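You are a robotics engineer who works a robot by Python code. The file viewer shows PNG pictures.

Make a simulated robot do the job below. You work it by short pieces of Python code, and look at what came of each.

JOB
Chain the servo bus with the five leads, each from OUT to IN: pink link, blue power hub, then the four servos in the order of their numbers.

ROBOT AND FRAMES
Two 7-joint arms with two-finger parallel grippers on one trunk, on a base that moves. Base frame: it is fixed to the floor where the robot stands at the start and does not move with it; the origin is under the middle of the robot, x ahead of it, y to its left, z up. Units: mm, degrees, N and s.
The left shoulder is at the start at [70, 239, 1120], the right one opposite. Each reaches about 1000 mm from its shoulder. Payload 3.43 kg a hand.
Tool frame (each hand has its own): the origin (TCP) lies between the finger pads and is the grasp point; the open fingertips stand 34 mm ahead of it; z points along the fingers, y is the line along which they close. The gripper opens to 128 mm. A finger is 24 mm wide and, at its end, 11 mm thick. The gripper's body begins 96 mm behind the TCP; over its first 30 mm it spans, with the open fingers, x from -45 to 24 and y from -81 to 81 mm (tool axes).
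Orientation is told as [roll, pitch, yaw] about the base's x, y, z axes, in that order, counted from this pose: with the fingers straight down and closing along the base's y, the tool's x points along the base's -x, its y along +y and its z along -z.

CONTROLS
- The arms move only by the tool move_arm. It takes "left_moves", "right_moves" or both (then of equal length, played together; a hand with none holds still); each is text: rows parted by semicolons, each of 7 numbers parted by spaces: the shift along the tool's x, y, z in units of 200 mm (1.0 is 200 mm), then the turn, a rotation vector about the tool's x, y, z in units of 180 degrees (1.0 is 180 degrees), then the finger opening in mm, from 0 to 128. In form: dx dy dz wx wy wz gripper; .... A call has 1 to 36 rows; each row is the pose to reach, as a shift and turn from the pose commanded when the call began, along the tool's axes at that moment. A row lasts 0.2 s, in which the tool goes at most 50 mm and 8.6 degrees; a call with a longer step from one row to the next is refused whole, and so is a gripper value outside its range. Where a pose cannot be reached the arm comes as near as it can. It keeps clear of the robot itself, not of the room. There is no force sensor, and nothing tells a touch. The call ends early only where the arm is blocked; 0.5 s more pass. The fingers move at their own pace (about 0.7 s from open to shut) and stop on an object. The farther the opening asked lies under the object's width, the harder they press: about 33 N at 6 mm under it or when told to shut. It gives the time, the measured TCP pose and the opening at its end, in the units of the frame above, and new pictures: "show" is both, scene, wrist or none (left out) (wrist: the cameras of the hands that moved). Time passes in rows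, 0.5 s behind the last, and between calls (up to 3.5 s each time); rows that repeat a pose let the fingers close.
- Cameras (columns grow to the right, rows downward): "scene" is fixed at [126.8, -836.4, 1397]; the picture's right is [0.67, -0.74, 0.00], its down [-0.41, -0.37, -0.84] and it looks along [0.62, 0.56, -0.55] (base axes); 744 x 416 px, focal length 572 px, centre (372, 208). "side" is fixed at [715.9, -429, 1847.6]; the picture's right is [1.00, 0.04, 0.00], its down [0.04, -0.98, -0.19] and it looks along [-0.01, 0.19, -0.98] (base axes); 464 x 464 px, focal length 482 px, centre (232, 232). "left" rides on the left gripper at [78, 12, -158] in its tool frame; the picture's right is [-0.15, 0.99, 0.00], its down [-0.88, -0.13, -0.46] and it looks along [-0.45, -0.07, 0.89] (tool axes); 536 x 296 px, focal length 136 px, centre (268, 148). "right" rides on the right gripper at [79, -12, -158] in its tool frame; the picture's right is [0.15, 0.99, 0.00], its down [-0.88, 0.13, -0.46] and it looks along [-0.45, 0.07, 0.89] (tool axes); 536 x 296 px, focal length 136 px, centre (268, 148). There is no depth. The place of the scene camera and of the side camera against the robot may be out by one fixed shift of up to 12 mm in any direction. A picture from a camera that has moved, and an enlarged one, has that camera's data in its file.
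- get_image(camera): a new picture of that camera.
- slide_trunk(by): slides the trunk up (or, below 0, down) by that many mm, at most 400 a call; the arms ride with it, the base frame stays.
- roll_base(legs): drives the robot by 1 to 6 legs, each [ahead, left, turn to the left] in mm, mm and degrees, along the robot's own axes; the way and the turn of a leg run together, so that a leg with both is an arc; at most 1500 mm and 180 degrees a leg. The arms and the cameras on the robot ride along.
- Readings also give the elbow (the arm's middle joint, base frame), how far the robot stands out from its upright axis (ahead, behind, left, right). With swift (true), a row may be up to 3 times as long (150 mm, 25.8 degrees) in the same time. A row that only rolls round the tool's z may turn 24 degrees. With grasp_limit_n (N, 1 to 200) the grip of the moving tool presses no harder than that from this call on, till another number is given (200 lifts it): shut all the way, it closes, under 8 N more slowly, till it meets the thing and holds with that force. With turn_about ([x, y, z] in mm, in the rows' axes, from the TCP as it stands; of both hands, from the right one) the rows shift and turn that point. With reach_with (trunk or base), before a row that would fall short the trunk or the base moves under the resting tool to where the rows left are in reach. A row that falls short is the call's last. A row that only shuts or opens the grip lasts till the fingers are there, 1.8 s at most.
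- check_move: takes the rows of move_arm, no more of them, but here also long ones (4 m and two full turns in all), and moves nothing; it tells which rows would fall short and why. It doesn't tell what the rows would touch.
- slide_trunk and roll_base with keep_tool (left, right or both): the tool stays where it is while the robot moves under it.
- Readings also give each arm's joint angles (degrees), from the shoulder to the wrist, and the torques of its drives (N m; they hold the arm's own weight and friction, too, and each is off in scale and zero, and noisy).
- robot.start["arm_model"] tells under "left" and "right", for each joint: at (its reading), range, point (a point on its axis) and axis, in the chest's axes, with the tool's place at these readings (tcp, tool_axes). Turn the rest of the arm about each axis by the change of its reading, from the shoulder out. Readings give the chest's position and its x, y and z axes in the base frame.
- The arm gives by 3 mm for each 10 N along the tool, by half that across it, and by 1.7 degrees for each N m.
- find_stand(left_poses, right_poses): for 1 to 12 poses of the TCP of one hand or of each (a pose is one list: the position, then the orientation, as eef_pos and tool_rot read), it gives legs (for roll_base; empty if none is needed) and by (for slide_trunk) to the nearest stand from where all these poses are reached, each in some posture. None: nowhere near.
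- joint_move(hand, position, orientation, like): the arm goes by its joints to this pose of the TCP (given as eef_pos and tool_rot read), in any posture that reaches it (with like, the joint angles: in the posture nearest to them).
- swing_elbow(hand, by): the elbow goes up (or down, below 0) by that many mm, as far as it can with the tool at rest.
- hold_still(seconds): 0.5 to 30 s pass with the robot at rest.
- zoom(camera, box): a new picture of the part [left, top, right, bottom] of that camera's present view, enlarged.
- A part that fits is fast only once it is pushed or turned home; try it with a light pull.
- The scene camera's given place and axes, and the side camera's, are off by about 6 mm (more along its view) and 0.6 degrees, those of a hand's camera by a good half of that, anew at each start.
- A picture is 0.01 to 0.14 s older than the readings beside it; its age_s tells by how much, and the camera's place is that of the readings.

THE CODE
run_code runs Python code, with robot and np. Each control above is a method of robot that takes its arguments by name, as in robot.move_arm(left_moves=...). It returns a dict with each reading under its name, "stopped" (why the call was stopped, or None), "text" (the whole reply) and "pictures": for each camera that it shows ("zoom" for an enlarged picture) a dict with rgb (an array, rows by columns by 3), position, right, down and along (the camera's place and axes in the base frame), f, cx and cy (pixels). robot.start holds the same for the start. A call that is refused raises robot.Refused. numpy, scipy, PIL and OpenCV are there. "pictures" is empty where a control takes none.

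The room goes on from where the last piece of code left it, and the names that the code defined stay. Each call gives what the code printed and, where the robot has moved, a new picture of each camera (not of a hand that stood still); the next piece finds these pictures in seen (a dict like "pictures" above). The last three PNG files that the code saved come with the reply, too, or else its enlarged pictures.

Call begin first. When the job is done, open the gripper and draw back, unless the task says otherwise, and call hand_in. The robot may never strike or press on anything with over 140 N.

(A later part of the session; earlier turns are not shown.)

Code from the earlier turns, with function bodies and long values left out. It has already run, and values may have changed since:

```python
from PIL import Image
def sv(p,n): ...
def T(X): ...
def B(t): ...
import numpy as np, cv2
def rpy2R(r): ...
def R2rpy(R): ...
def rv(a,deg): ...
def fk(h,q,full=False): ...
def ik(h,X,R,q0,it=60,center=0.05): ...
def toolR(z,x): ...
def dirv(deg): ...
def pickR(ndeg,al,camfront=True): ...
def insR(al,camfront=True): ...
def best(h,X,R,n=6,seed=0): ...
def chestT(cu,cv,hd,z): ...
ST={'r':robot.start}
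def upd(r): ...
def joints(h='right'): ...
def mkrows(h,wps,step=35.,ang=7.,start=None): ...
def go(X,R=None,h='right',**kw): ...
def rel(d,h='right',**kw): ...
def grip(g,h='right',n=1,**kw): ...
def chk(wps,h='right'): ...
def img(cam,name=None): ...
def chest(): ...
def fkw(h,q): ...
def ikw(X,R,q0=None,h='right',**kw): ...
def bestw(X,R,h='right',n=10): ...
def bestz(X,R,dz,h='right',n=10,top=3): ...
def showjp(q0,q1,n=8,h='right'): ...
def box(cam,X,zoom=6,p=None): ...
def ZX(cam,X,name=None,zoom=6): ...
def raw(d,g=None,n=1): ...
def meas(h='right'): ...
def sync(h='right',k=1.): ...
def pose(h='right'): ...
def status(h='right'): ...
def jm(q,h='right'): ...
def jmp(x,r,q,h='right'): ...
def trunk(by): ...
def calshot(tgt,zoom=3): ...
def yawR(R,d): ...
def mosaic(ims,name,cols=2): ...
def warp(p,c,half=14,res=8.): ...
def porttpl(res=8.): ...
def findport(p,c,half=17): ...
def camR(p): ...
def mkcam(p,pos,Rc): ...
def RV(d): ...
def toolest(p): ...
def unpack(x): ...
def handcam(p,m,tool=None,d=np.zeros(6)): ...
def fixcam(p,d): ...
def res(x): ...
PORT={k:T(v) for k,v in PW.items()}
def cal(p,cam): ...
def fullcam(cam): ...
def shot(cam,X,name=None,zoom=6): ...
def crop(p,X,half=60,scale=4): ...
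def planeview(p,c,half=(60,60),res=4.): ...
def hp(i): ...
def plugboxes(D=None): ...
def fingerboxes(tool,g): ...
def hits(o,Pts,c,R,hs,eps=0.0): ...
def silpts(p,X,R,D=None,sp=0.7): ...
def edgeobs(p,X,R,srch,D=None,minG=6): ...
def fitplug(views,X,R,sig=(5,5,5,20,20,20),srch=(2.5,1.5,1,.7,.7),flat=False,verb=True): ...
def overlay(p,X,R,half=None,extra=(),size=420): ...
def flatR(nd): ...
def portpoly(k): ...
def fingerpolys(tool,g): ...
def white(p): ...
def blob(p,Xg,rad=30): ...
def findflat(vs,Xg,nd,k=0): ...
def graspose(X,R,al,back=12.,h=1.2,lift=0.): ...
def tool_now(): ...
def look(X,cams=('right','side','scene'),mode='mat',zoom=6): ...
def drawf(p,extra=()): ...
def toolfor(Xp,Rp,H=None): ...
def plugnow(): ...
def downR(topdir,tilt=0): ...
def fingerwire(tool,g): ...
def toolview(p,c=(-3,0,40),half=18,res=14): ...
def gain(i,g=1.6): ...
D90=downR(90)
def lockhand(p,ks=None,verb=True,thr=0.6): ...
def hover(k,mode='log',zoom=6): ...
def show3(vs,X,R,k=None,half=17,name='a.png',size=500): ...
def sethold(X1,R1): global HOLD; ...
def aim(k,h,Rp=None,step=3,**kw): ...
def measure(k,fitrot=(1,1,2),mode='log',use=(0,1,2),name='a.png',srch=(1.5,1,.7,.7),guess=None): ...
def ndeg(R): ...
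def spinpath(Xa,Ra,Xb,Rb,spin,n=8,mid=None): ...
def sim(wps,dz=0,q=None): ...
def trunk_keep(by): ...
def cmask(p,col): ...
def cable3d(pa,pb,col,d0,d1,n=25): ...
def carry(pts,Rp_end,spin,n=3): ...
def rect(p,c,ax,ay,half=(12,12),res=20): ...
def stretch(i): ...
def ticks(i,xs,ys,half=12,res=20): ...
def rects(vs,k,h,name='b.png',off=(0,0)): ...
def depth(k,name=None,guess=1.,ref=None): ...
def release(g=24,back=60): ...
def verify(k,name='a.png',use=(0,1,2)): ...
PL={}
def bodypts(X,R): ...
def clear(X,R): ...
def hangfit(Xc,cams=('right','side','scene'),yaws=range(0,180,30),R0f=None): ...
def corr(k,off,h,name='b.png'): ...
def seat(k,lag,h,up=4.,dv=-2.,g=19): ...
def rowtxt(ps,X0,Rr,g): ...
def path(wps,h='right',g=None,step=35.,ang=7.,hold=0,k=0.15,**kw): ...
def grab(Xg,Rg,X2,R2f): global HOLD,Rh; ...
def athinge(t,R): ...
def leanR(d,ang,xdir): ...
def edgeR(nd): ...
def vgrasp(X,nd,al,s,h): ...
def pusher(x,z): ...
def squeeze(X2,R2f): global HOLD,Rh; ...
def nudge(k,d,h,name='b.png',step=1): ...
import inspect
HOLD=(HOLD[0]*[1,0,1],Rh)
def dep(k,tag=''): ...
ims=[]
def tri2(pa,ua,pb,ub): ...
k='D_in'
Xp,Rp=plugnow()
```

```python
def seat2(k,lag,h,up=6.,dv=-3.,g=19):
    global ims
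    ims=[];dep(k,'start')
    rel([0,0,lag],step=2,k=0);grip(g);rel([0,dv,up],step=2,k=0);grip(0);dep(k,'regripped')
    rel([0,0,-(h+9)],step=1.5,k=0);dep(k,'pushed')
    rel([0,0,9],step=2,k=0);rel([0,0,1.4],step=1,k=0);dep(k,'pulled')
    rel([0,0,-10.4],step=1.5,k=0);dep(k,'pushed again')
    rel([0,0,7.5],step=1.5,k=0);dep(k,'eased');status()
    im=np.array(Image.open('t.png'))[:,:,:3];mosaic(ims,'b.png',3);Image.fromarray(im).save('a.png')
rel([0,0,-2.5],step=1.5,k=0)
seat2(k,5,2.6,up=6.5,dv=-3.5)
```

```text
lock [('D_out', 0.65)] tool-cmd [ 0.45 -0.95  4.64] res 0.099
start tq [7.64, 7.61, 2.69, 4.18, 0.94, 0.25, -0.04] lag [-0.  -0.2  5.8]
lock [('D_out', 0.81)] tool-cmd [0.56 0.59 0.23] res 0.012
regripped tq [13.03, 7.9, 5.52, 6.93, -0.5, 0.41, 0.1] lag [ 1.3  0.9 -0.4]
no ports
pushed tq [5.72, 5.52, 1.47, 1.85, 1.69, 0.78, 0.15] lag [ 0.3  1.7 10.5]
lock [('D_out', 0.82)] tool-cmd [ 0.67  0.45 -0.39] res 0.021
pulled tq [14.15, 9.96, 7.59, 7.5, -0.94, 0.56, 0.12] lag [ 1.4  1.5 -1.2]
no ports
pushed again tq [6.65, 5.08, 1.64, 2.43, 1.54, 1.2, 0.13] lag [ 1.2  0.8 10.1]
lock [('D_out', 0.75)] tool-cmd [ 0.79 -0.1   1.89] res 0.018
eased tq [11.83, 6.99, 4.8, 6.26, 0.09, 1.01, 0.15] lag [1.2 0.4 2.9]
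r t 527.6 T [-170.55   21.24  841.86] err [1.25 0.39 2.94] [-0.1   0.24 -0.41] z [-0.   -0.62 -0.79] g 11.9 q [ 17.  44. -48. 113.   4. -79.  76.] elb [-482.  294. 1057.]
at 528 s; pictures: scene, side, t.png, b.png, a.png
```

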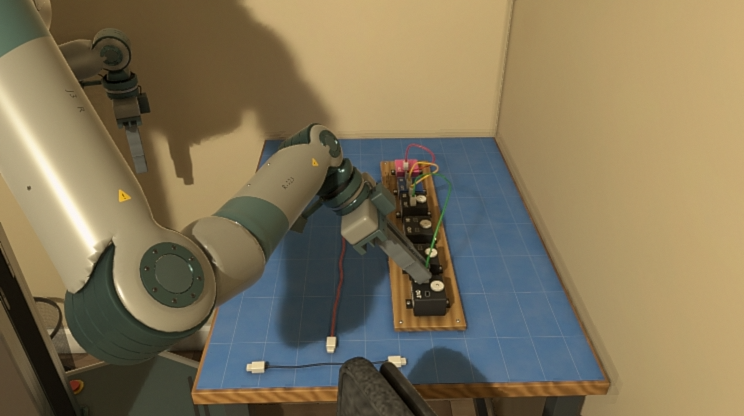

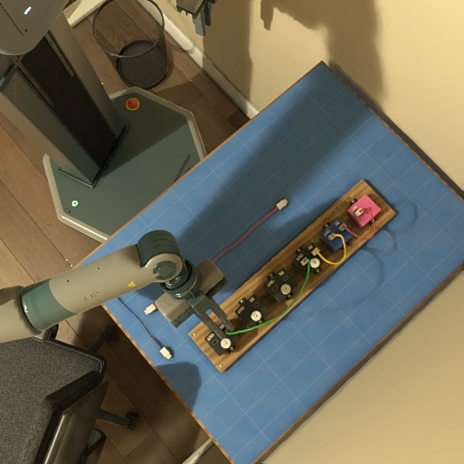

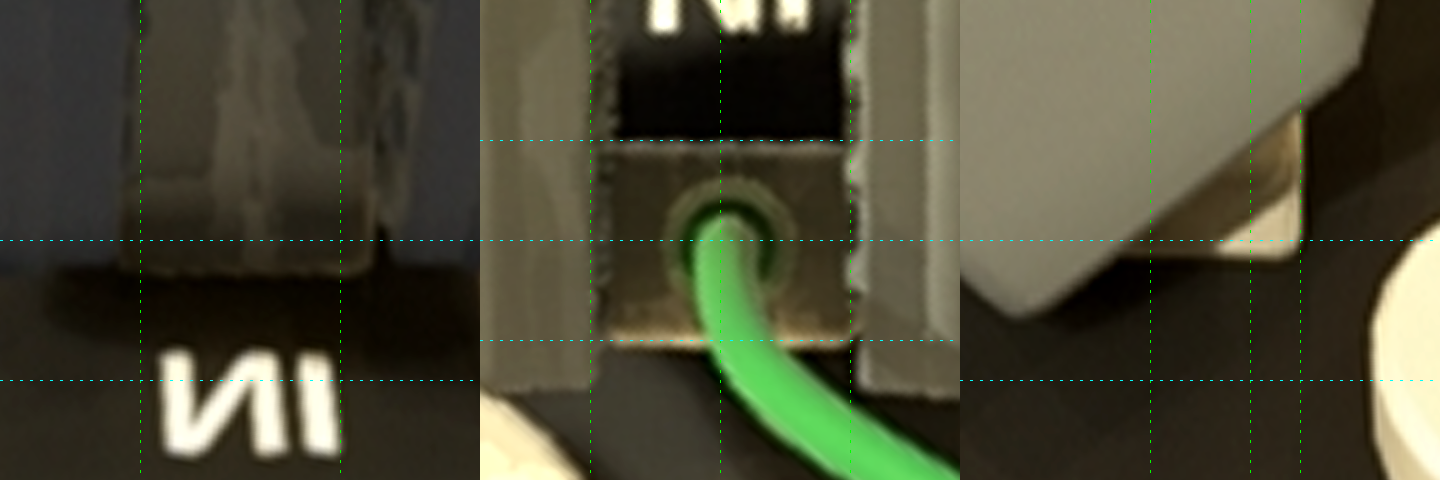

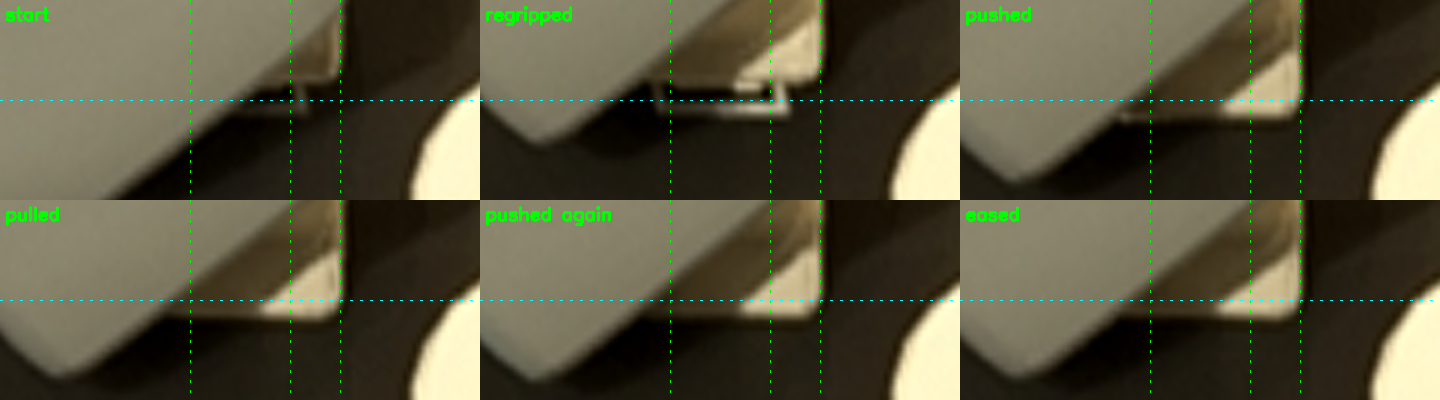

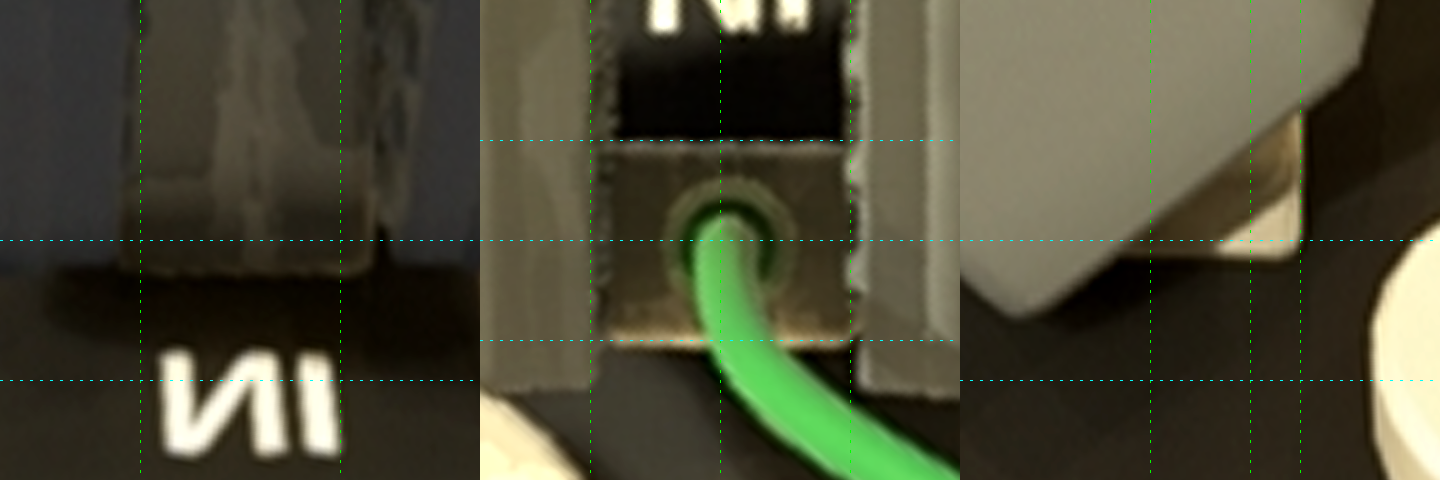

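```python
rel([0,0,1.5],step=1,k=0);grip(22);X,R=pose();go(X-R[:,2]*65+[0,0,3],R,step=10);status()
verify('D_in')
pa=shot('side',B([-60,-20,830]),zoom=2.6);pb=shot('scene',B([-60,-20,830]),zoom=2.6)
mosaic([pa['rgb'],pb['rgb']],'b.png')
pr=shot('right',B([-60,-20,830]),zoom=2.)
for d in ((900,1150),):
    C3=cable3d(pa,pb,'grn',*d);print(T(C3).round() if len(C3) else None)
sv(pr,'c.png')
```

```text
r t 530.7 T [-170.61   61.31  897.6 ] err [-0.29  0.31  0.1 ] [0.25 0.   0.23] z [ 0.   -0.62 -0.79] g 22.0 q [ 16.  47. -47. 125.   6. -88.  77.] elb [-497.  295. 1073.]
lock [('D_out', 0.85)] tool-cmd [0.49 0.06 0.4 ] res 0.048
plug [-169.73   -0.09  805.29] n [-0. -0. -1.] w [-1.  0.  0.]  right:76/0.13/-0.13 side:98/0.08/-0.08 scene:64/0.09/-0.09
D_in [ 0.32 -0.09 -0.42]
[[  52.    0.  826.]
 [  43.  -13.  874.]
 [  36.  -39.  719.]
 [  -3.  -44.  806.]
 [ -19.  -46.  833.]
 [ -34.  -46.  857.]
 [ -50.  -46.  882.]
 [ -75.  -44.  919.]
 [ -86.  -42.  921.]
 [ -96.  -39.  918.]
 [-105.  -36.  917.]]
at 531 s; pictures: scene, right, side, a.png, b.png, c.png
```

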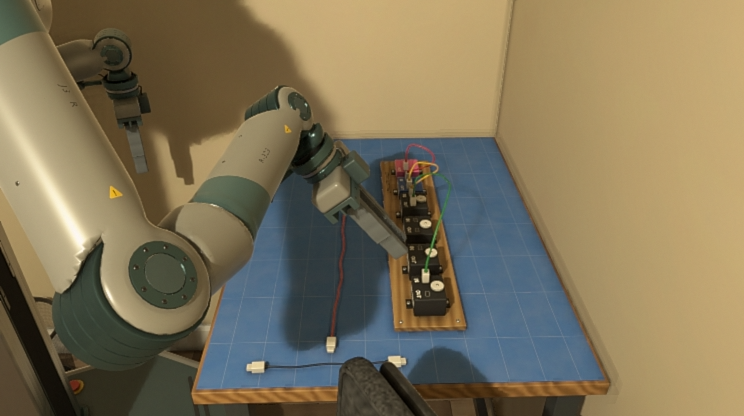

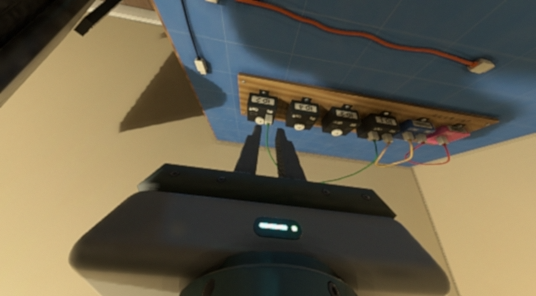

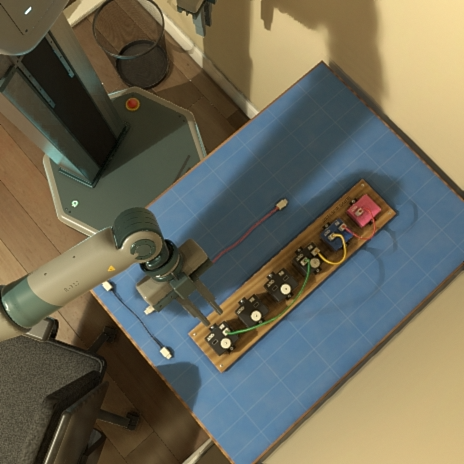

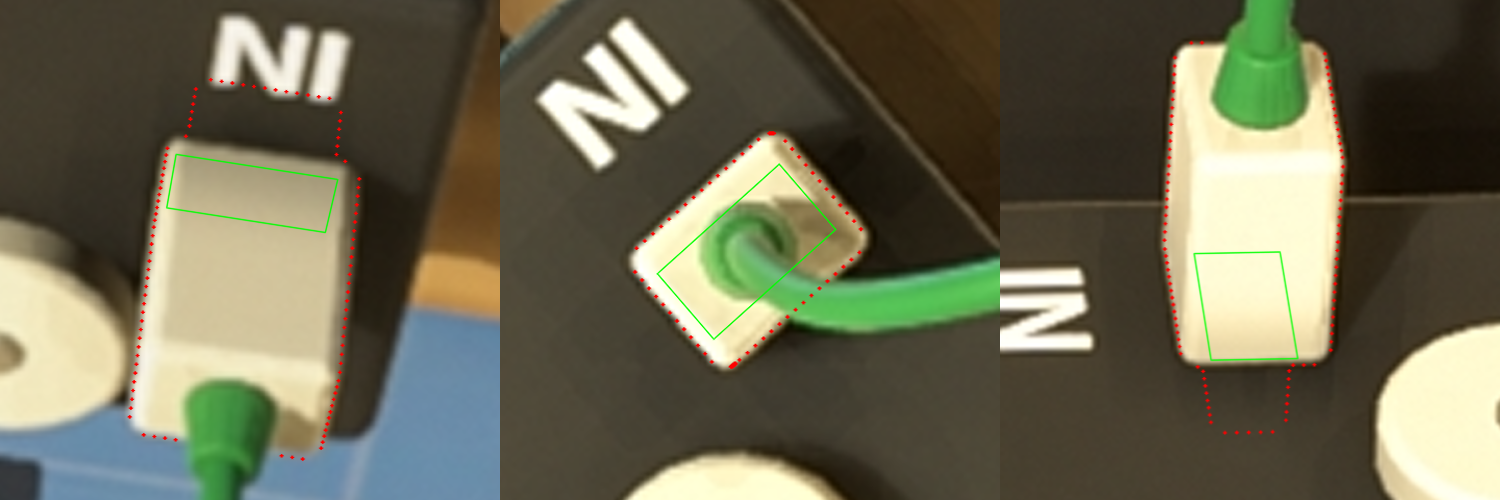

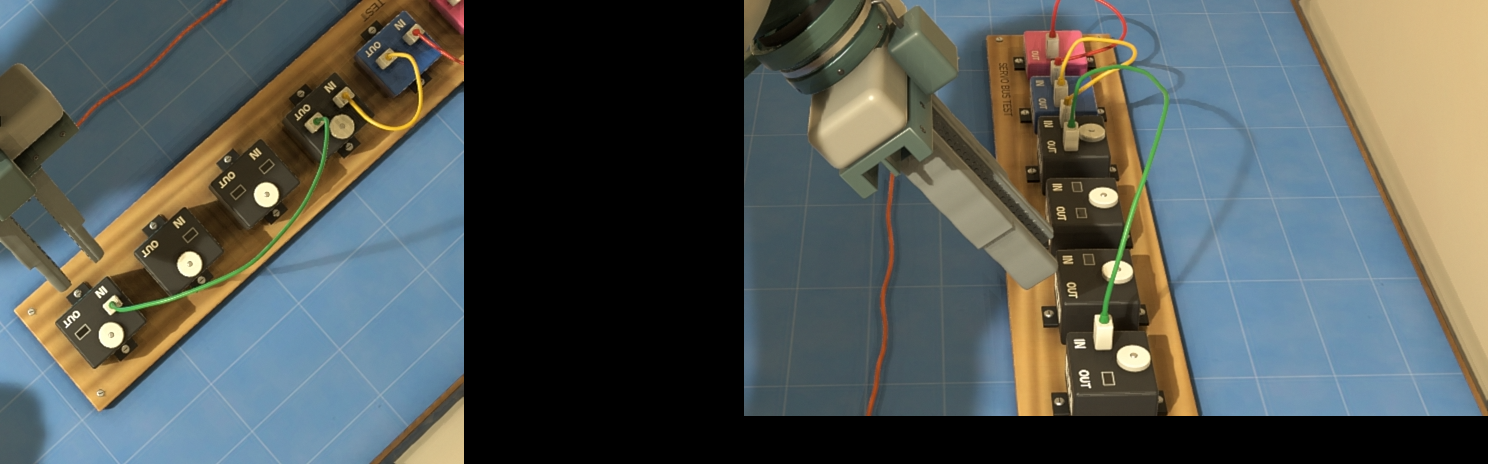

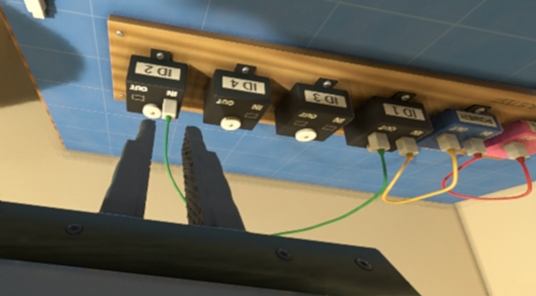

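```python
X,R=pose();go(B([-150,110,905]),R,step=20);status()
Xo=PL['o-'][0]
v2=look(Xo,cams=('side','scene'));Xg,Rg=findflat(v2,[-270.5,147.7],177);show3(v2,Xg,Rg,half=25)
print(chest()[0],T(fkw('right',joints())[2]).round())
for al in (50,57):
    Xt,Rt=graspose(Xg,Rg,al,12,1);print(al,T(Xt).round(),clear(Xt,Rt))
    for dz in (-60,0,50): print(' dz',dz);bestz(Xt,Rt,dz)
```

```text
r t 531.9 T [-150.28  109.8   905.36] err [-1.6  -1.14  2.04] [0.13 0.   0.2 ] z [ 0.   -0.61 -0.79] g 22.0 q [ 14.  44. -50. 131.   2. -95.  79.] elb [-484.  305. 1056.]
plug [-270.41  147.7   764.78] n [-1.    0.04  0.01] w [-0.04 -1.    0.01]  side:111/0.12/-0.03 scene:100/0.04/-0.04
[ 320.1  112.4 1365.4] [[-192.  535. 1366.]
 [-263.  507. 1366.]
 [-337.  452. 1277.]
 [-484.  307. 1056.]
 [-376.  277. 1052.]
 [-152.  256. 1096.]
 [-152.  223. 1053.]]
50 [-240.  147.  792.] vmin 55 umax 10 zmin 816 zmin_over_row None
 dz -60
   mg 7 [   7.  -16.   10.   98.  -69. -107.  -91.] elb [-127.  468.  900.]
 dz 0
   mg 10 [   7.  -13.    9.   89.  -64. -104.  -82.] elb [-147.  466.  955.]
 dz 50
   mg 13 [   7.  -10.    6.   79.  -58. -102.  -73.] elb [-166.  455. 1001.]
   mg 1 [ 10. -22.  25.  79. 105.  88. 101.] elb [ -89.  466. 1026.]
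57 [-236.  146.  789.] vmin 54 umax 29 zmin 800 zmin_over_row None
 dz -60
   mg 7 [   8.  -16.    8.   92.  -75. -108.  -88.] elb [-127.  464.  901.]
 dz 0
   mg 9 [   8.  -13.    7.   82.  -69. -106.  -77.] elb [-145.  457.  956.]
   mg 1 [ 10. -22.  21.  82.  99.  94.  99.] elb [-86. 468. 977.]
 dz 50
   mg 12 [   9.  -11.    6.   72.  -65. -103.  -69.] elb [-155.  443. 1005.]
   mg 2 [ 12. -21.  25.  72.  99.  90. 107.] elb [ -88.  454. 1028.]
at 532 s; pictures: scene, right, side, a.png
```

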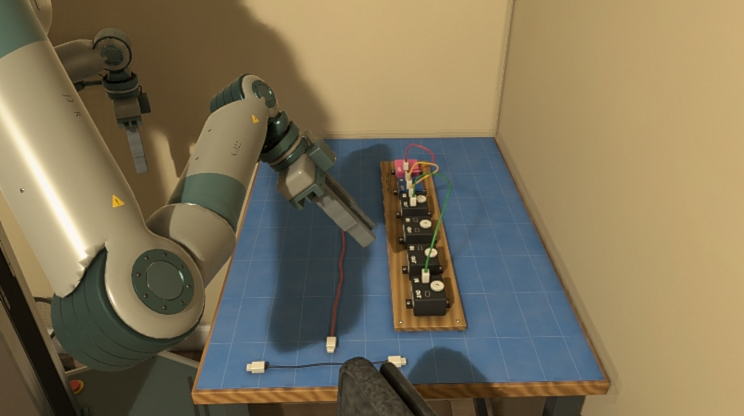

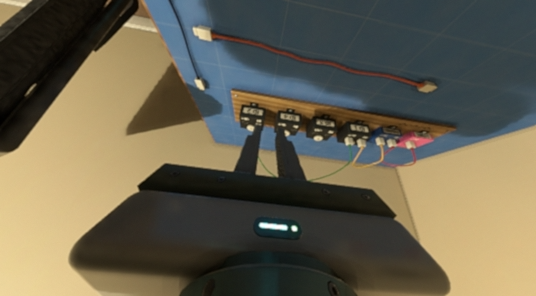

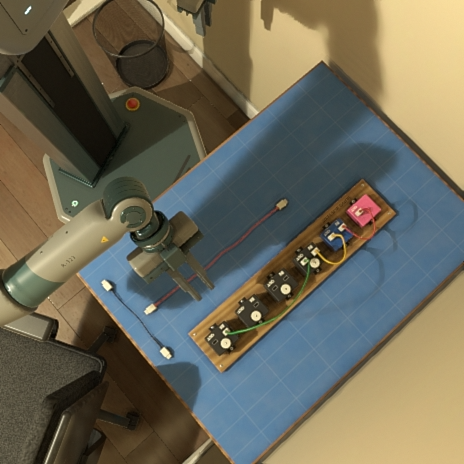

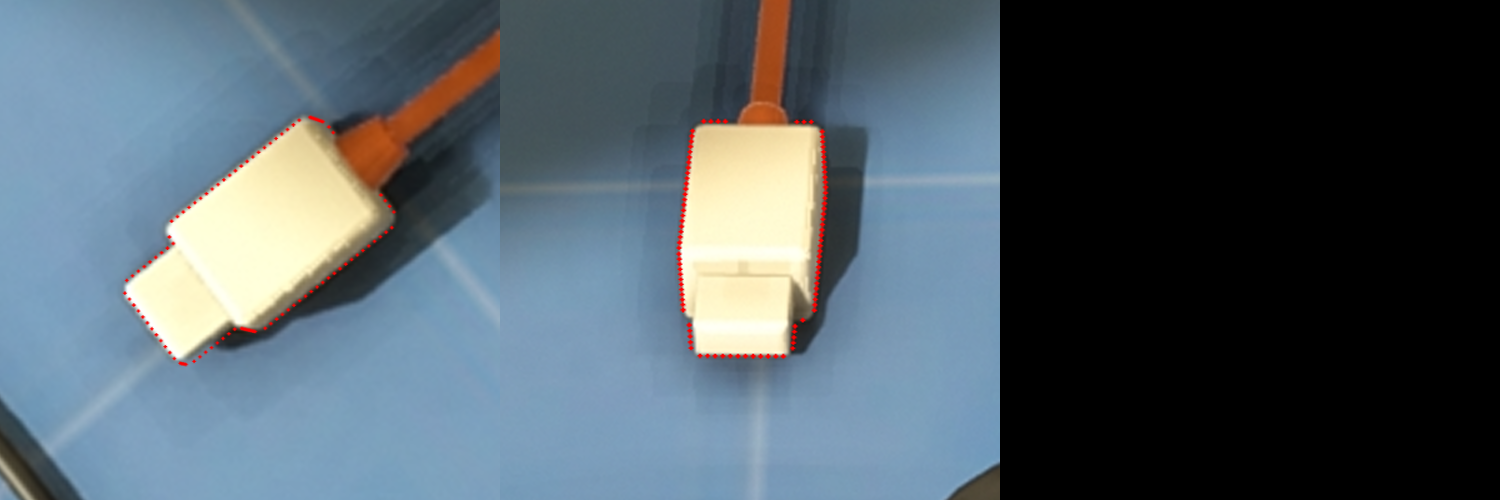

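```python
al=53
Xt,Rt=graspose(Xg,Rg,al,12,1)
X,R=pose()
w=spinpath(X,R,Xt+[0,0,35],Rt,-1,8)
for dz in (50,85):
    print(dz);q=sim(w+[(Xt,Rt)],dz)
for X_,R_ in w: print(clear(X_,R_))
def chkrows(w):
    return chk(w)
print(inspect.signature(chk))
```

```text
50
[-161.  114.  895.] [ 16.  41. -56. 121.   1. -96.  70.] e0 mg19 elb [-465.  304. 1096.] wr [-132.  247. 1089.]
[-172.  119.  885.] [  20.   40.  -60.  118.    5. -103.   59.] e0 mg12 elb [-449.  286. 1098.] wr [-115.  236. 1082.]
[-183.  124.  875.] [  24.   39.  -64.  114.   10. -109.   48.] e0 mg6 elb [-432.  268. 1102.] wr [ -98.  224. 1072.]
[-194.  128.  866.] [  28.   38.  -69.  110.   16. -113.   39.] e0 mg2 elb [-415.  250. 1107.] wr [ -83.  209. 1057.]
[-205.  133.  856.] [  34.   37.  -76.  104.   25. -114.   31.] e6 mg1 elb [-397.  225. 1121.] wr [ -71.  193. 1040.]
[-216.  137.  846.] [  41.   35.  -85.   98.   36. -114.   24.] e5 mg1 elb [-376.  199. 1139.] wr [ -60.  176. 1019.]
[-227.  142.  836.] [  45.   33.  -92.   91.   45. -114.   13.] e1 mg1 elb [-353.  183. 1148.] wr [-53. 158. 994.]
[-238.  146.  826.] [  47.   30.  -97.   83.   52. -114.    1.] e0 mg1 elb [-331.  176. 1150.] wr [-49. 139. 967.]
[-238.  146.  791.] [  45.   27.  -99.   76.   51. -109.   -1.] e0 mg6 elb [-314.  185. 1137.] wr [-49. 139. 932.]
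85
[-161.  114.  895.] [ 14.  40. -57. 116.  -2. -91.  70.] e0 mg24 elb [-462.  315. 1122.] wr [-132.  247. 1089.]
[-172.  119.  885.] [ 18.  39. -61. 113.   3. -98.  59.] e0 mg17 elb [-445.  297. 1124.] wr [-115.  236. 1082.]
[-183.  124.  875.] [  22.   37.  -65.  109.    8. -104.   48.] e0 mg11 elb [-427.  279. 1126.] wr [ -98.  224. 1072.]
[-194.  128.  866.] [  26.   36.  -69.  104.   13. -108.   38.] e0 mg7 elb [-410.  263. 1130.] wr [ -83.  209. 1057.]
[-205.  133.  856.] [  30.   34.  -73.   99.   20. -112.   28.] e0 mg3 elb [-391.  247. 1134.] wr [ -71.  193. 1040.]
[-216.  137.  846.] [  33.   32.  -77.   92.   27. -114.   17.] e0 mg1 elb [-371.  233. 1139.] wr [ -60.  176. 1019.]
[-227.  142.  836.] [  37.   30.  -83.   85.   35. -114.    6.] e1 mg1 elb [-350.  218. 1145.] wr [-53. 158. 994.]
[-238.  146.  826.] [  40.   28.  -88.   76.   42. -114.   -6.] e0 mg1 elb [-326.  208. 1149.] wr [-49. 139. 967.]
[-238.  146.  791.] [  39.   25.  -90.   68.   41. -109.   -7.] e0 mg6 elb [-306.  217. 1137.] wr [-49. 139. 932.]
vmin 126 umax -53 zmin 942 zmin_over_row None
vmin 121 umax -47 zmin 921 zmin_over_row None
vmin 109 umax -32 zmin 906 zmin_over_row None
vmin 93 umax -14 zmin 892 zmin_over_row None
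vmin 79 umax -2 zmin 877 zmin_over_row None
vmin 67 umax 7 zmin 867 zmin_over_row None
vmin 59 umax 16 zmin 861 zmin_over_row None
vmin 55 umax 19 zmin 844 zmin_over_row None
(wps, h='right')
at 532 s; pictures: none, as the robot has not moved
```

```python
def simq(wps,dz=0,q=None):
    c,Rc=chest();c=c+[0,0,dz];q=joints() if q is None else q;out=[]
    for X,R in wps:
        q,e,mg=ik('right',Rc.T@(X-c),Rc.T@R,q,it=20,center=0.01);out.append((q.copy(),e,mg))
    return out
X,R=pose()
for hd in (177,187,195):
  for al in (40,47,54):
    Xt,Rt=graspose(Xg,flatR(hd),al,12,1)
    w=spinpath(X,R,Xt+[0,0,30],Rt,-1,8)+[(Xt,Rt)]
    o=simq(w,85);print(hd,al,'min mg',round(min(x[2] for x in o)),o[-2][0].round(),o[-1][0].round())
```

```text
177 40 min mg 10 [  38.   36.  -83.   87.   43. -105.   -6.] [  37.   33.  -85.   82.   42. -101.   -7.]
177 47 min mg 5 [  38.   31.  -85.   81.   42. -110.   -6.] [  38.   29.  -87.   75.   42. -106.   -7.]
177 54 min mg 1 [  39.   27.  -87.   74.   42. -114.   -7.] [  38.   24.  -89.   67.   41. -109.   -8.]
187 40 min mg 10 [  37.   36.  -85.   92.   37. -105.  -11.] [  36.   34.  -86.   86.   36. -102.  -12.]
187 47 min mg 4 [  37.   32.  -87.   86.   35. -111.  -11.] [  36.   30.  -88.   80.   34. -107.  -12.]
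187 54 min mg 1 [  38.   28.  -90.   80.   36. -114.  -10.] [  37.   25.  -92.   73.   35. -110.  -11.]
195 40 min mg 10 [  36.   37.  -87.   95.   32. -105.  -15.] [  35.   35.  -88.   90.   30. -101.  -16.]
195 47 min mg 4 [  36.   33.  -88.   90.   29. -111.  -15.] [  35.   31.  -89.   84.   28. -107.  -16.]
195 54 min mg 1 [  37.   29.  -92.   84.   30. -114.  -14.] [  36.   27.  -93.   78.   29. -110.  -14.]
at 532 s; pictures: none, as the robot has not moved
```

```python
trunk_keep(78);status();print(chest()[0])
al=45
Xt,Rt=graspose(Xg,Rg,al,13,1)
X,R=pose();w=spinpath(X,R,Xt+[0,0,28],Rt,-1,8)
path(w,step=25,ang=6,g=25);status()
go(Xt+[0,0,9],Rt,step=7);status()
vs=look(Xg);mosaic([drawf(crop(p,Xg,half=130,scale=2)) for p in vs],'b.png',3)
X1,R1=fitplug(vs[1:],Xg,Rg,flat=True);show3(vs,X1,R1,half=30)
X2,R2=fitplug(vs[:1],X1,R1,flat=True,srch=(4,2.5,1.5,1,.7));print(R1.T@(X2-X1))
```

```text
r t 533.7 T [-149.91  108.94  905.48] err [ 0.38 -0.86  0.12] [0.12 0.04 0.07] z [ 0.   -0.61 -0.79] g 22.0 q [ 11.  42. -53. 121.  -4. -85.  82.] elb [-479.  326. 1117.]
[ 319.5  112.3 1440. ]
r t 539.8 T [-241.86  146.39  821.16] err [-0.78 -1.58  0.04] [-0.27 -0.07 -0.24] z [-0.71  0.03 -0.7 ] g 24.8 q [  39.   33.  -85.   85.   42. -110.   -4.] elb [-363.  208. 1151.]
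r t 540.8 T [-241.52  146.68  802.07] err [ 1.16  0.09 -0.47] [-0.27 -0.07 -0.24] z [-0.71  0.03 -0.7 ] g 24.8 q [  38.   32.  -85.   82.   41. -108.   -5.] elb [-355.  213. 1143.]
plug [-270.46  147.71  764.8 ] n [-1.    0.04  0.01] w [-0.04 -1.    0.01]  side:93/0.12/-0.03 scene:100/0.04/0.02
plug [-272.57  148.47  764.71] n [-1.    0.04 -0.  ] w [-0.04 -1.    0.01]  right:107/0.07/-0.04
[ 2.14 -0.67 -0.11]
at 541 s; pictures: scene, right, left, side, b.png, a.png
```

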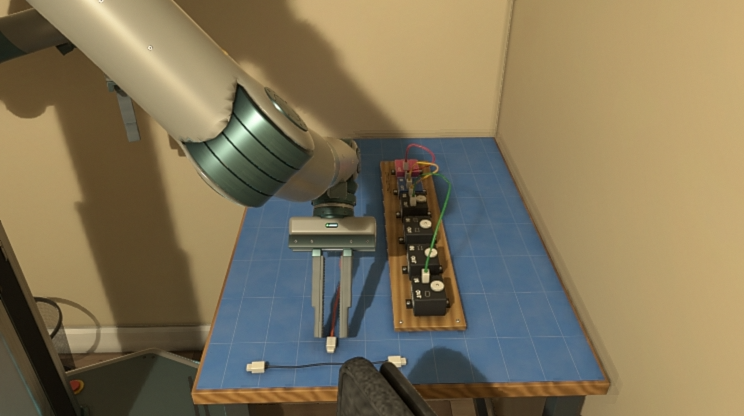

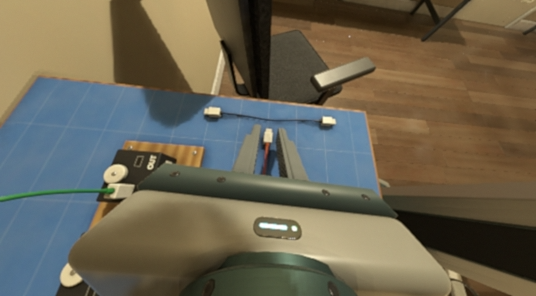

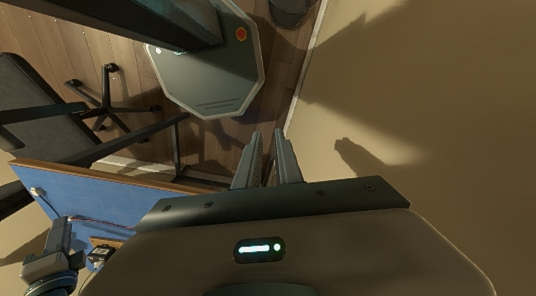

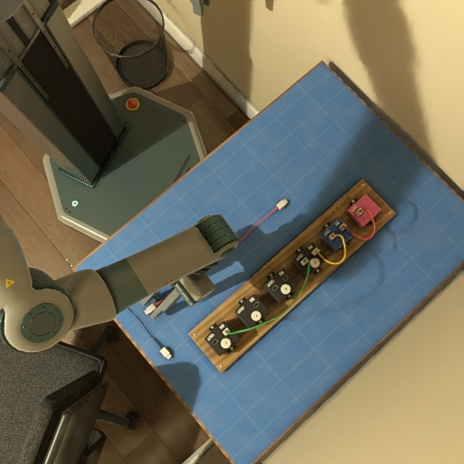

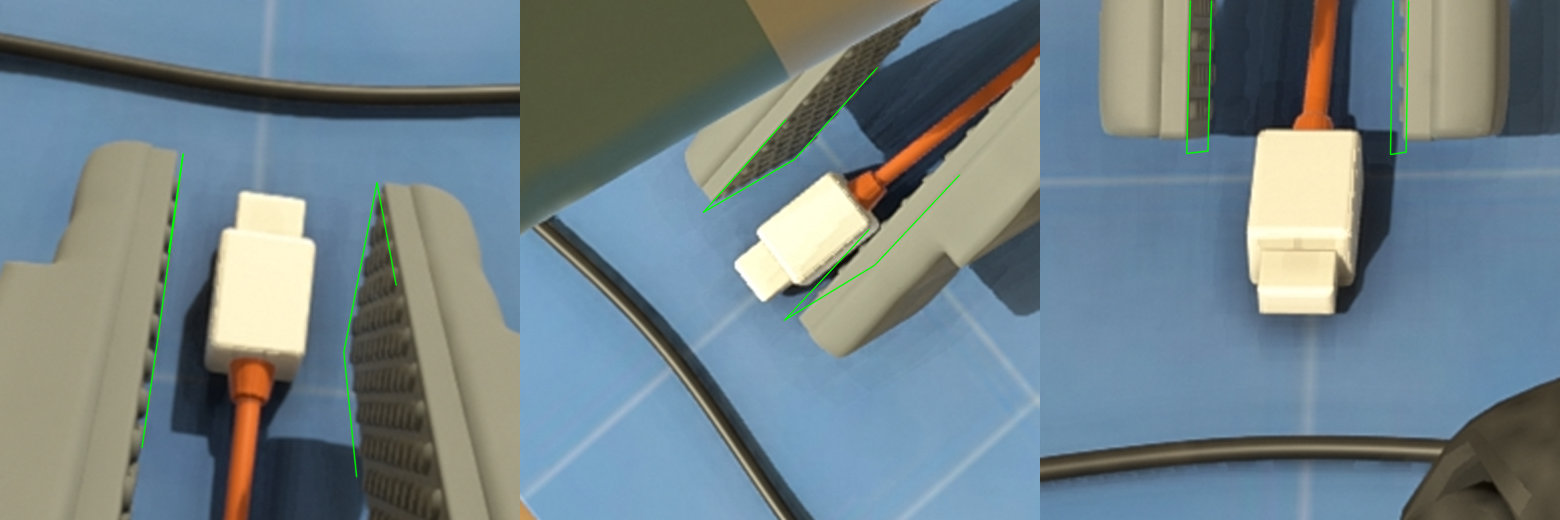

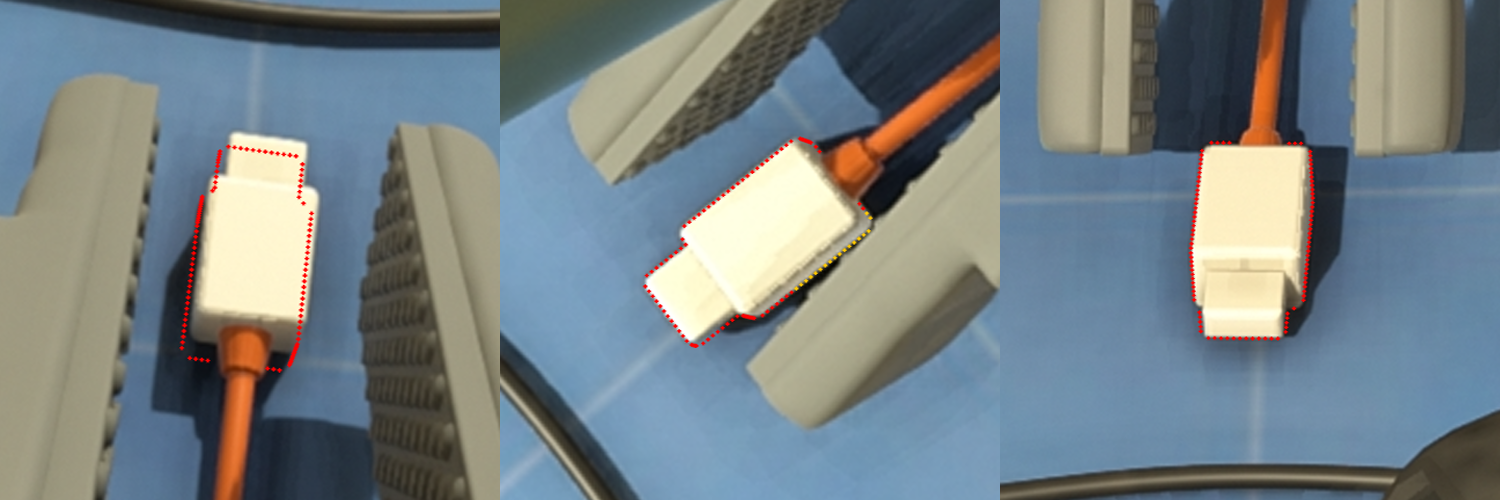

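```python
Xt,Rt=graspose(X2,R1,al,13.3,1)
go(Xt,Rt,step=3,k=0);grip(20);grip(16);status()
vs=look(X1);X3,R3=fitplug(vs[1:],X1,R1,flat=True);show3(vs,X3,R3,half=25)
X4,R4=fitplug(vs[:1],X2,R1,flat=True,srch=(4,2.5,1.5,1,.7));print(R1.T@(X4-X3))
```

```text
r t 542.8 T [-243.54  147.34  793.03] err [-0.34 -0.94  0.27] [ 0.04  0.   -0.31] z [-0.71  0.03 -0.7 ] g 15.9 q [  38.   31.  -85.   80.   41. -107.   -6.] elb [-352.  213. 1142.]
plug [-270.31  147.72  764.69] n [-1.    0.03  0.  ] w [-0.03 -1.    0.  ]  side:64/0.12/-0.03 scene:78/0.08/0.02
plug [-271.72  147.8   764.7 ] n [-1.    0.04 -0.  ] w [-0.04 -1.   -0.  ]  right:84/0.08/-0.02
[ 1.41 -0.02 -0.01]
at 543 s; pictures: scene, right, side, a.png
```

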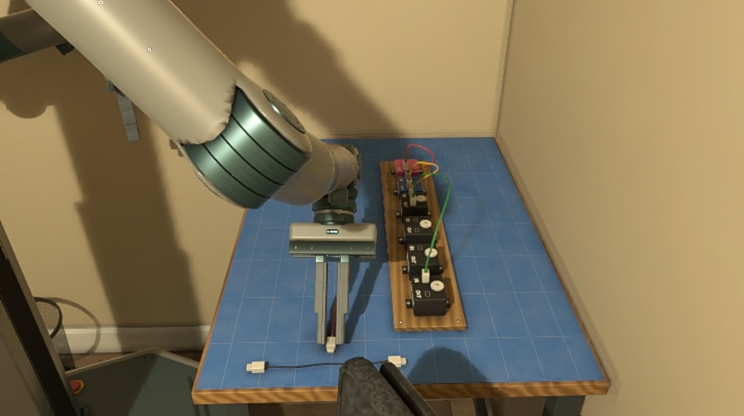

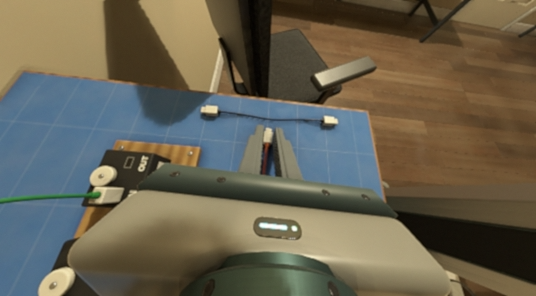

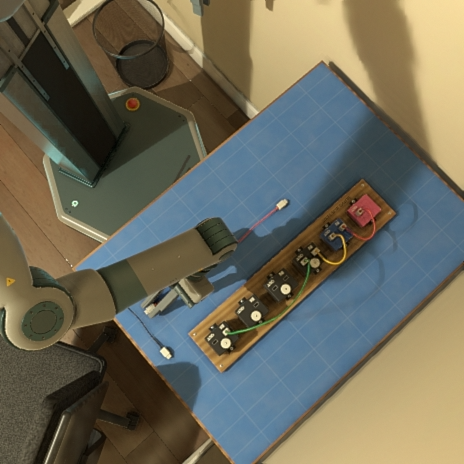

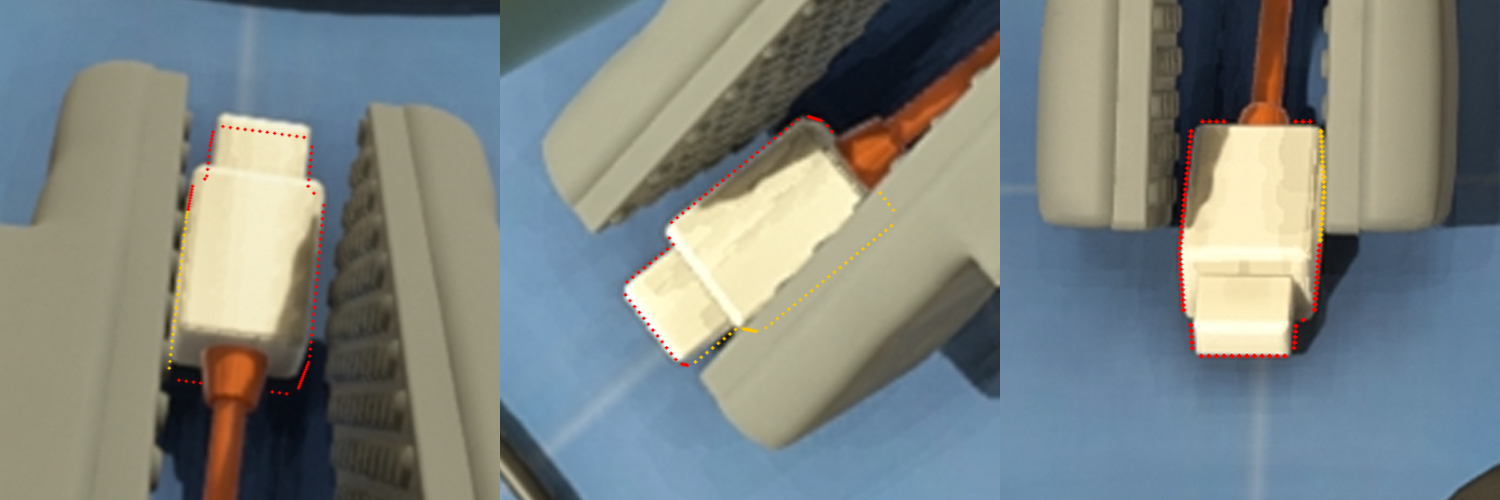

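```python
squeeze(X4,R1);print(HOLD[0])
rel([0,0,10],step=5,k=0);rel([2,-3,15],step=10);status()
pts=[(-260,125,815),(-240,85,845),(-218,35,860),(-203,0,852)]
w=carry(pts,D90,+1)
for dz in (0,-50):
    print(dz);sim(w[1::2],dz)
for X_,R_ in w: print(clear(X_,R_))
```

```text
r t 544.4 T [-243.54  147.34  793.03] err [ 0.02 -1.15  0.67] [ 0.18 -0.1  -0.06] z [-0.71  0.03 -0.7 ] g 11.9 q [  38.   31.  -85.   80.   41. -107.   -6.] elb [-352.  213. 1142.]
[-0.4   0.   39.96]
r t 546.1 T [-241.75  144.29  818.09] err [-1.22 -0.28  0.31] [ 0.16 -0.   -0.13] z [-0.71  0.03 -0.7 ] g 11.9 q [  39.   33.  -84.   84.   42. -110.   -6.] elb [-365.  206. 1150.]
0
[-238.  137.  837.] [  37.   37.  -83.   94.   35. -108.   13.] e0 mg7 elb [-393.  212. 1159.] wr [ -89.  165. 1018.]
[-232.  122.  857.] [  35.   41.  -81.  103.   26. -106.   29.] e0 mg9 elb [-422.  220. 1166.] wr [-107.  184. 1048.]
[-224.  101.  878.] [  33.   44.  -77.  109.   18. -102.   44.] e0 mg13 elb [-447.  231. 1170.] wr [-126.  194. 1071.]
[-214.   73.  887.] [ 29.  46. -71. 111.   9. -94.  58.] e0 mg21 elb [-468.  248. 1170.] wr [-147.  195. 1078.]
[-207.   48.  888.] [ 23.  48. -65. 111.   1. -83.  73.] e0 mg32 elb [-489.  272. 1164.] wr [-173.  195. 1070.]
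[-203.   29.  880.] [ 15.  48. -58. 108.  -8. -69.  89.] e0 mg36 elb [-505.  302. 1154.] wr [-203.  195. 1047.]
-50
[-238.  137.  837.] [  40.   40.  -82.  102.   38. -114.   14.] e0 mg1 elb [-407.  200. 1130.] wr [ -89.  165. 1018.]
[-232.  122.  857.] [  39.   43.  -81.  110.   30. -111.   31.] e0 mg4 elb [-432.  206. 1138.] wr [-107.  184. 1048.]
[-224.  101.  878.] [  37.   46.  -77.  116.   22. -107.   45.] e0 mg8 elb [-456.  215. 1144.] wr [-126.  194. 1071.]
[-214.   73.  887.] [ 33.  49. -72. 118.  14. -99.  58.] e0 mg16 elb [-477.  230. 1144.] wr [-147.  195. 1078.]
[-207.   48.  888.] [ 27.  51. -66. 118.   5. -88.  73.] e0 mg26 elb [-499.  254. 1139.] wr [-173.  195. 1070.]
[-203.   29.  880.] [ 19.  52. -60. 116.  -3. -74.  89.] e0 mg28 elb [-519.  283. 1131.] wr [-203.  195. 1047.]
vmin 56 umax -11 zmin 864 zmin_over_row None
vmin 60 umax -20 zmin 872 zmin_over_row None
vmin 65 umax -32 zmin 876 zmin_over_row None
vmin 67 umax -40 zmin 884 zmin_over_row None
vmin 69 umax -48 zmin 894 zmin_over_row None
vmin 73 umax -58 zmin 907 zmin_over_row None
vmin 74 umax -69 zmin 910 zmin_over_row None
vmin 74 umax -83 zmin 914 zmin_over_row None
vmin 70 umax -88 zmin 921 zmin_over_row None
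vmin 68 umax -95 zmin 923 zmin_over_row None
vmin 66 umax -105 zmin 924 zmin_over_row None
vmin 62 umax -117 zmin 912 zmin_over_row None
at 546 s; pictures: scene, right, side
```

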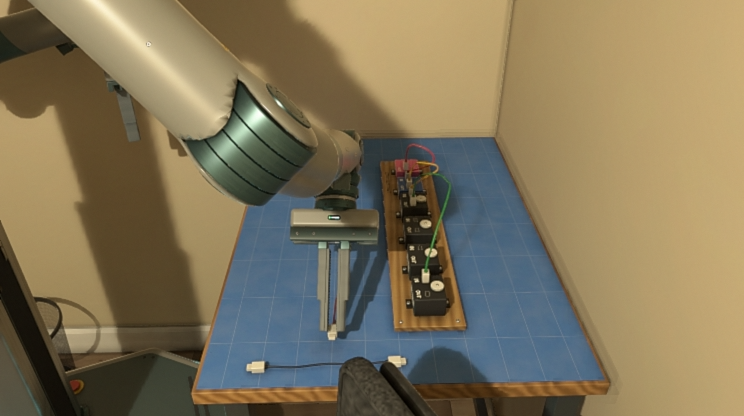

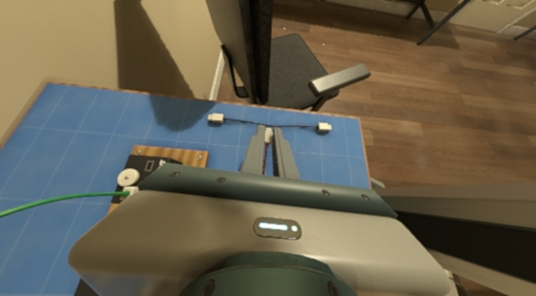

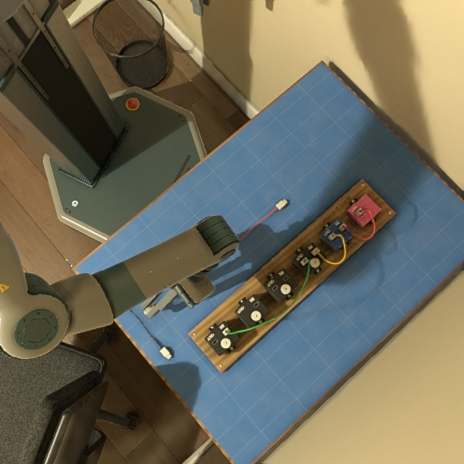

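```python
path(w[:8],step=15,ang=5);status()
```

```text
r t 551.4 T [-214.31   72.4   887.13] err [-0.54 -1.29 -0.13] [-0.    0.01  0.16] z [-0.28 -0.52 -0.81] g 11.9 q [ 28.  46. -70. 112.   9. -94.  57.] elb [-468.  251. 1164.]
at 551 s; pictures: scene, right, side
```

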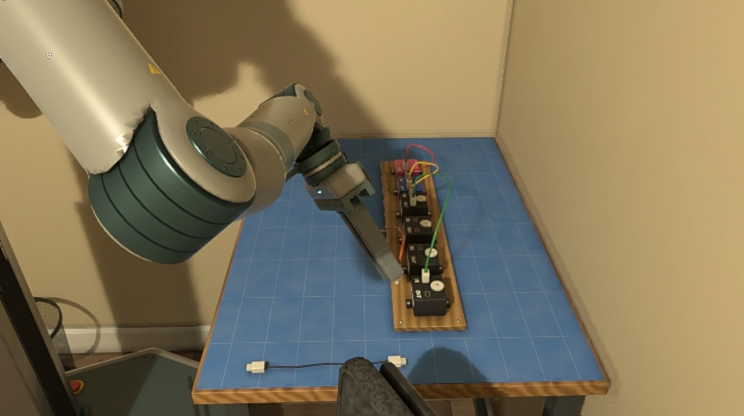

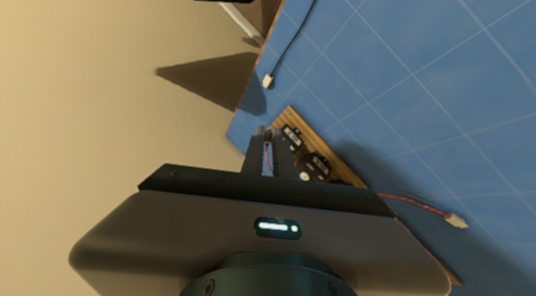

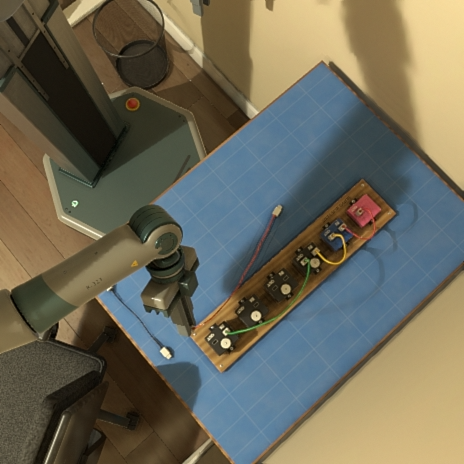

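```python
path(w[8:],step=15,ang=5);status()
k='D_out'
aim(k,22,step=6);status()
X1,R1=measure(k,fitrot=(1,1,3),srch=(2.5,1.5,1,.7,.7));rects(ST['vs'],k,22)
```

```text
r t 554.9 T [-203.14   28.42  879.93] err [-0.77 -0.67 -0.23] [-0.17 -0.42  0.31] z [ 0.   -0.71 -0.71] g 11.9 q [ 16.  49. -60. 109.  -8. -69.  91.] elb [-508.  297. 1160.]
r t 556.7 T [-202.02   28.54  855.68] err [-0.78  0.09  0.32] [-0.   -0.21  0.18] z [-0.   -0.71 -0.71] g 11.9 q [ 16.  48. -60. 105. -10. -67.  92.] elb [-500.  301. 1148.]
lock [('D_out', 0.74)] tool-cmd [-0.12 -0.53  0.57] res 0.012
plug [-201.89   -0.59  828.48] n [ 0.01  0.   -1.  ] w [-1.   -0.   -0.01]  side:62/0.04/-0.04 scene:38/0.03/-0.01
cmd [-0. -0. 22.] offset [ 0.13 -0.59 22.77] tip [ 0.21 -0.57 15.77] tq [11.96, 10.13, 6.15, 6.48, -0.69, -0.12, -0.01]
at 557 s; pictures: scene, right, side, a.png, b.png
```

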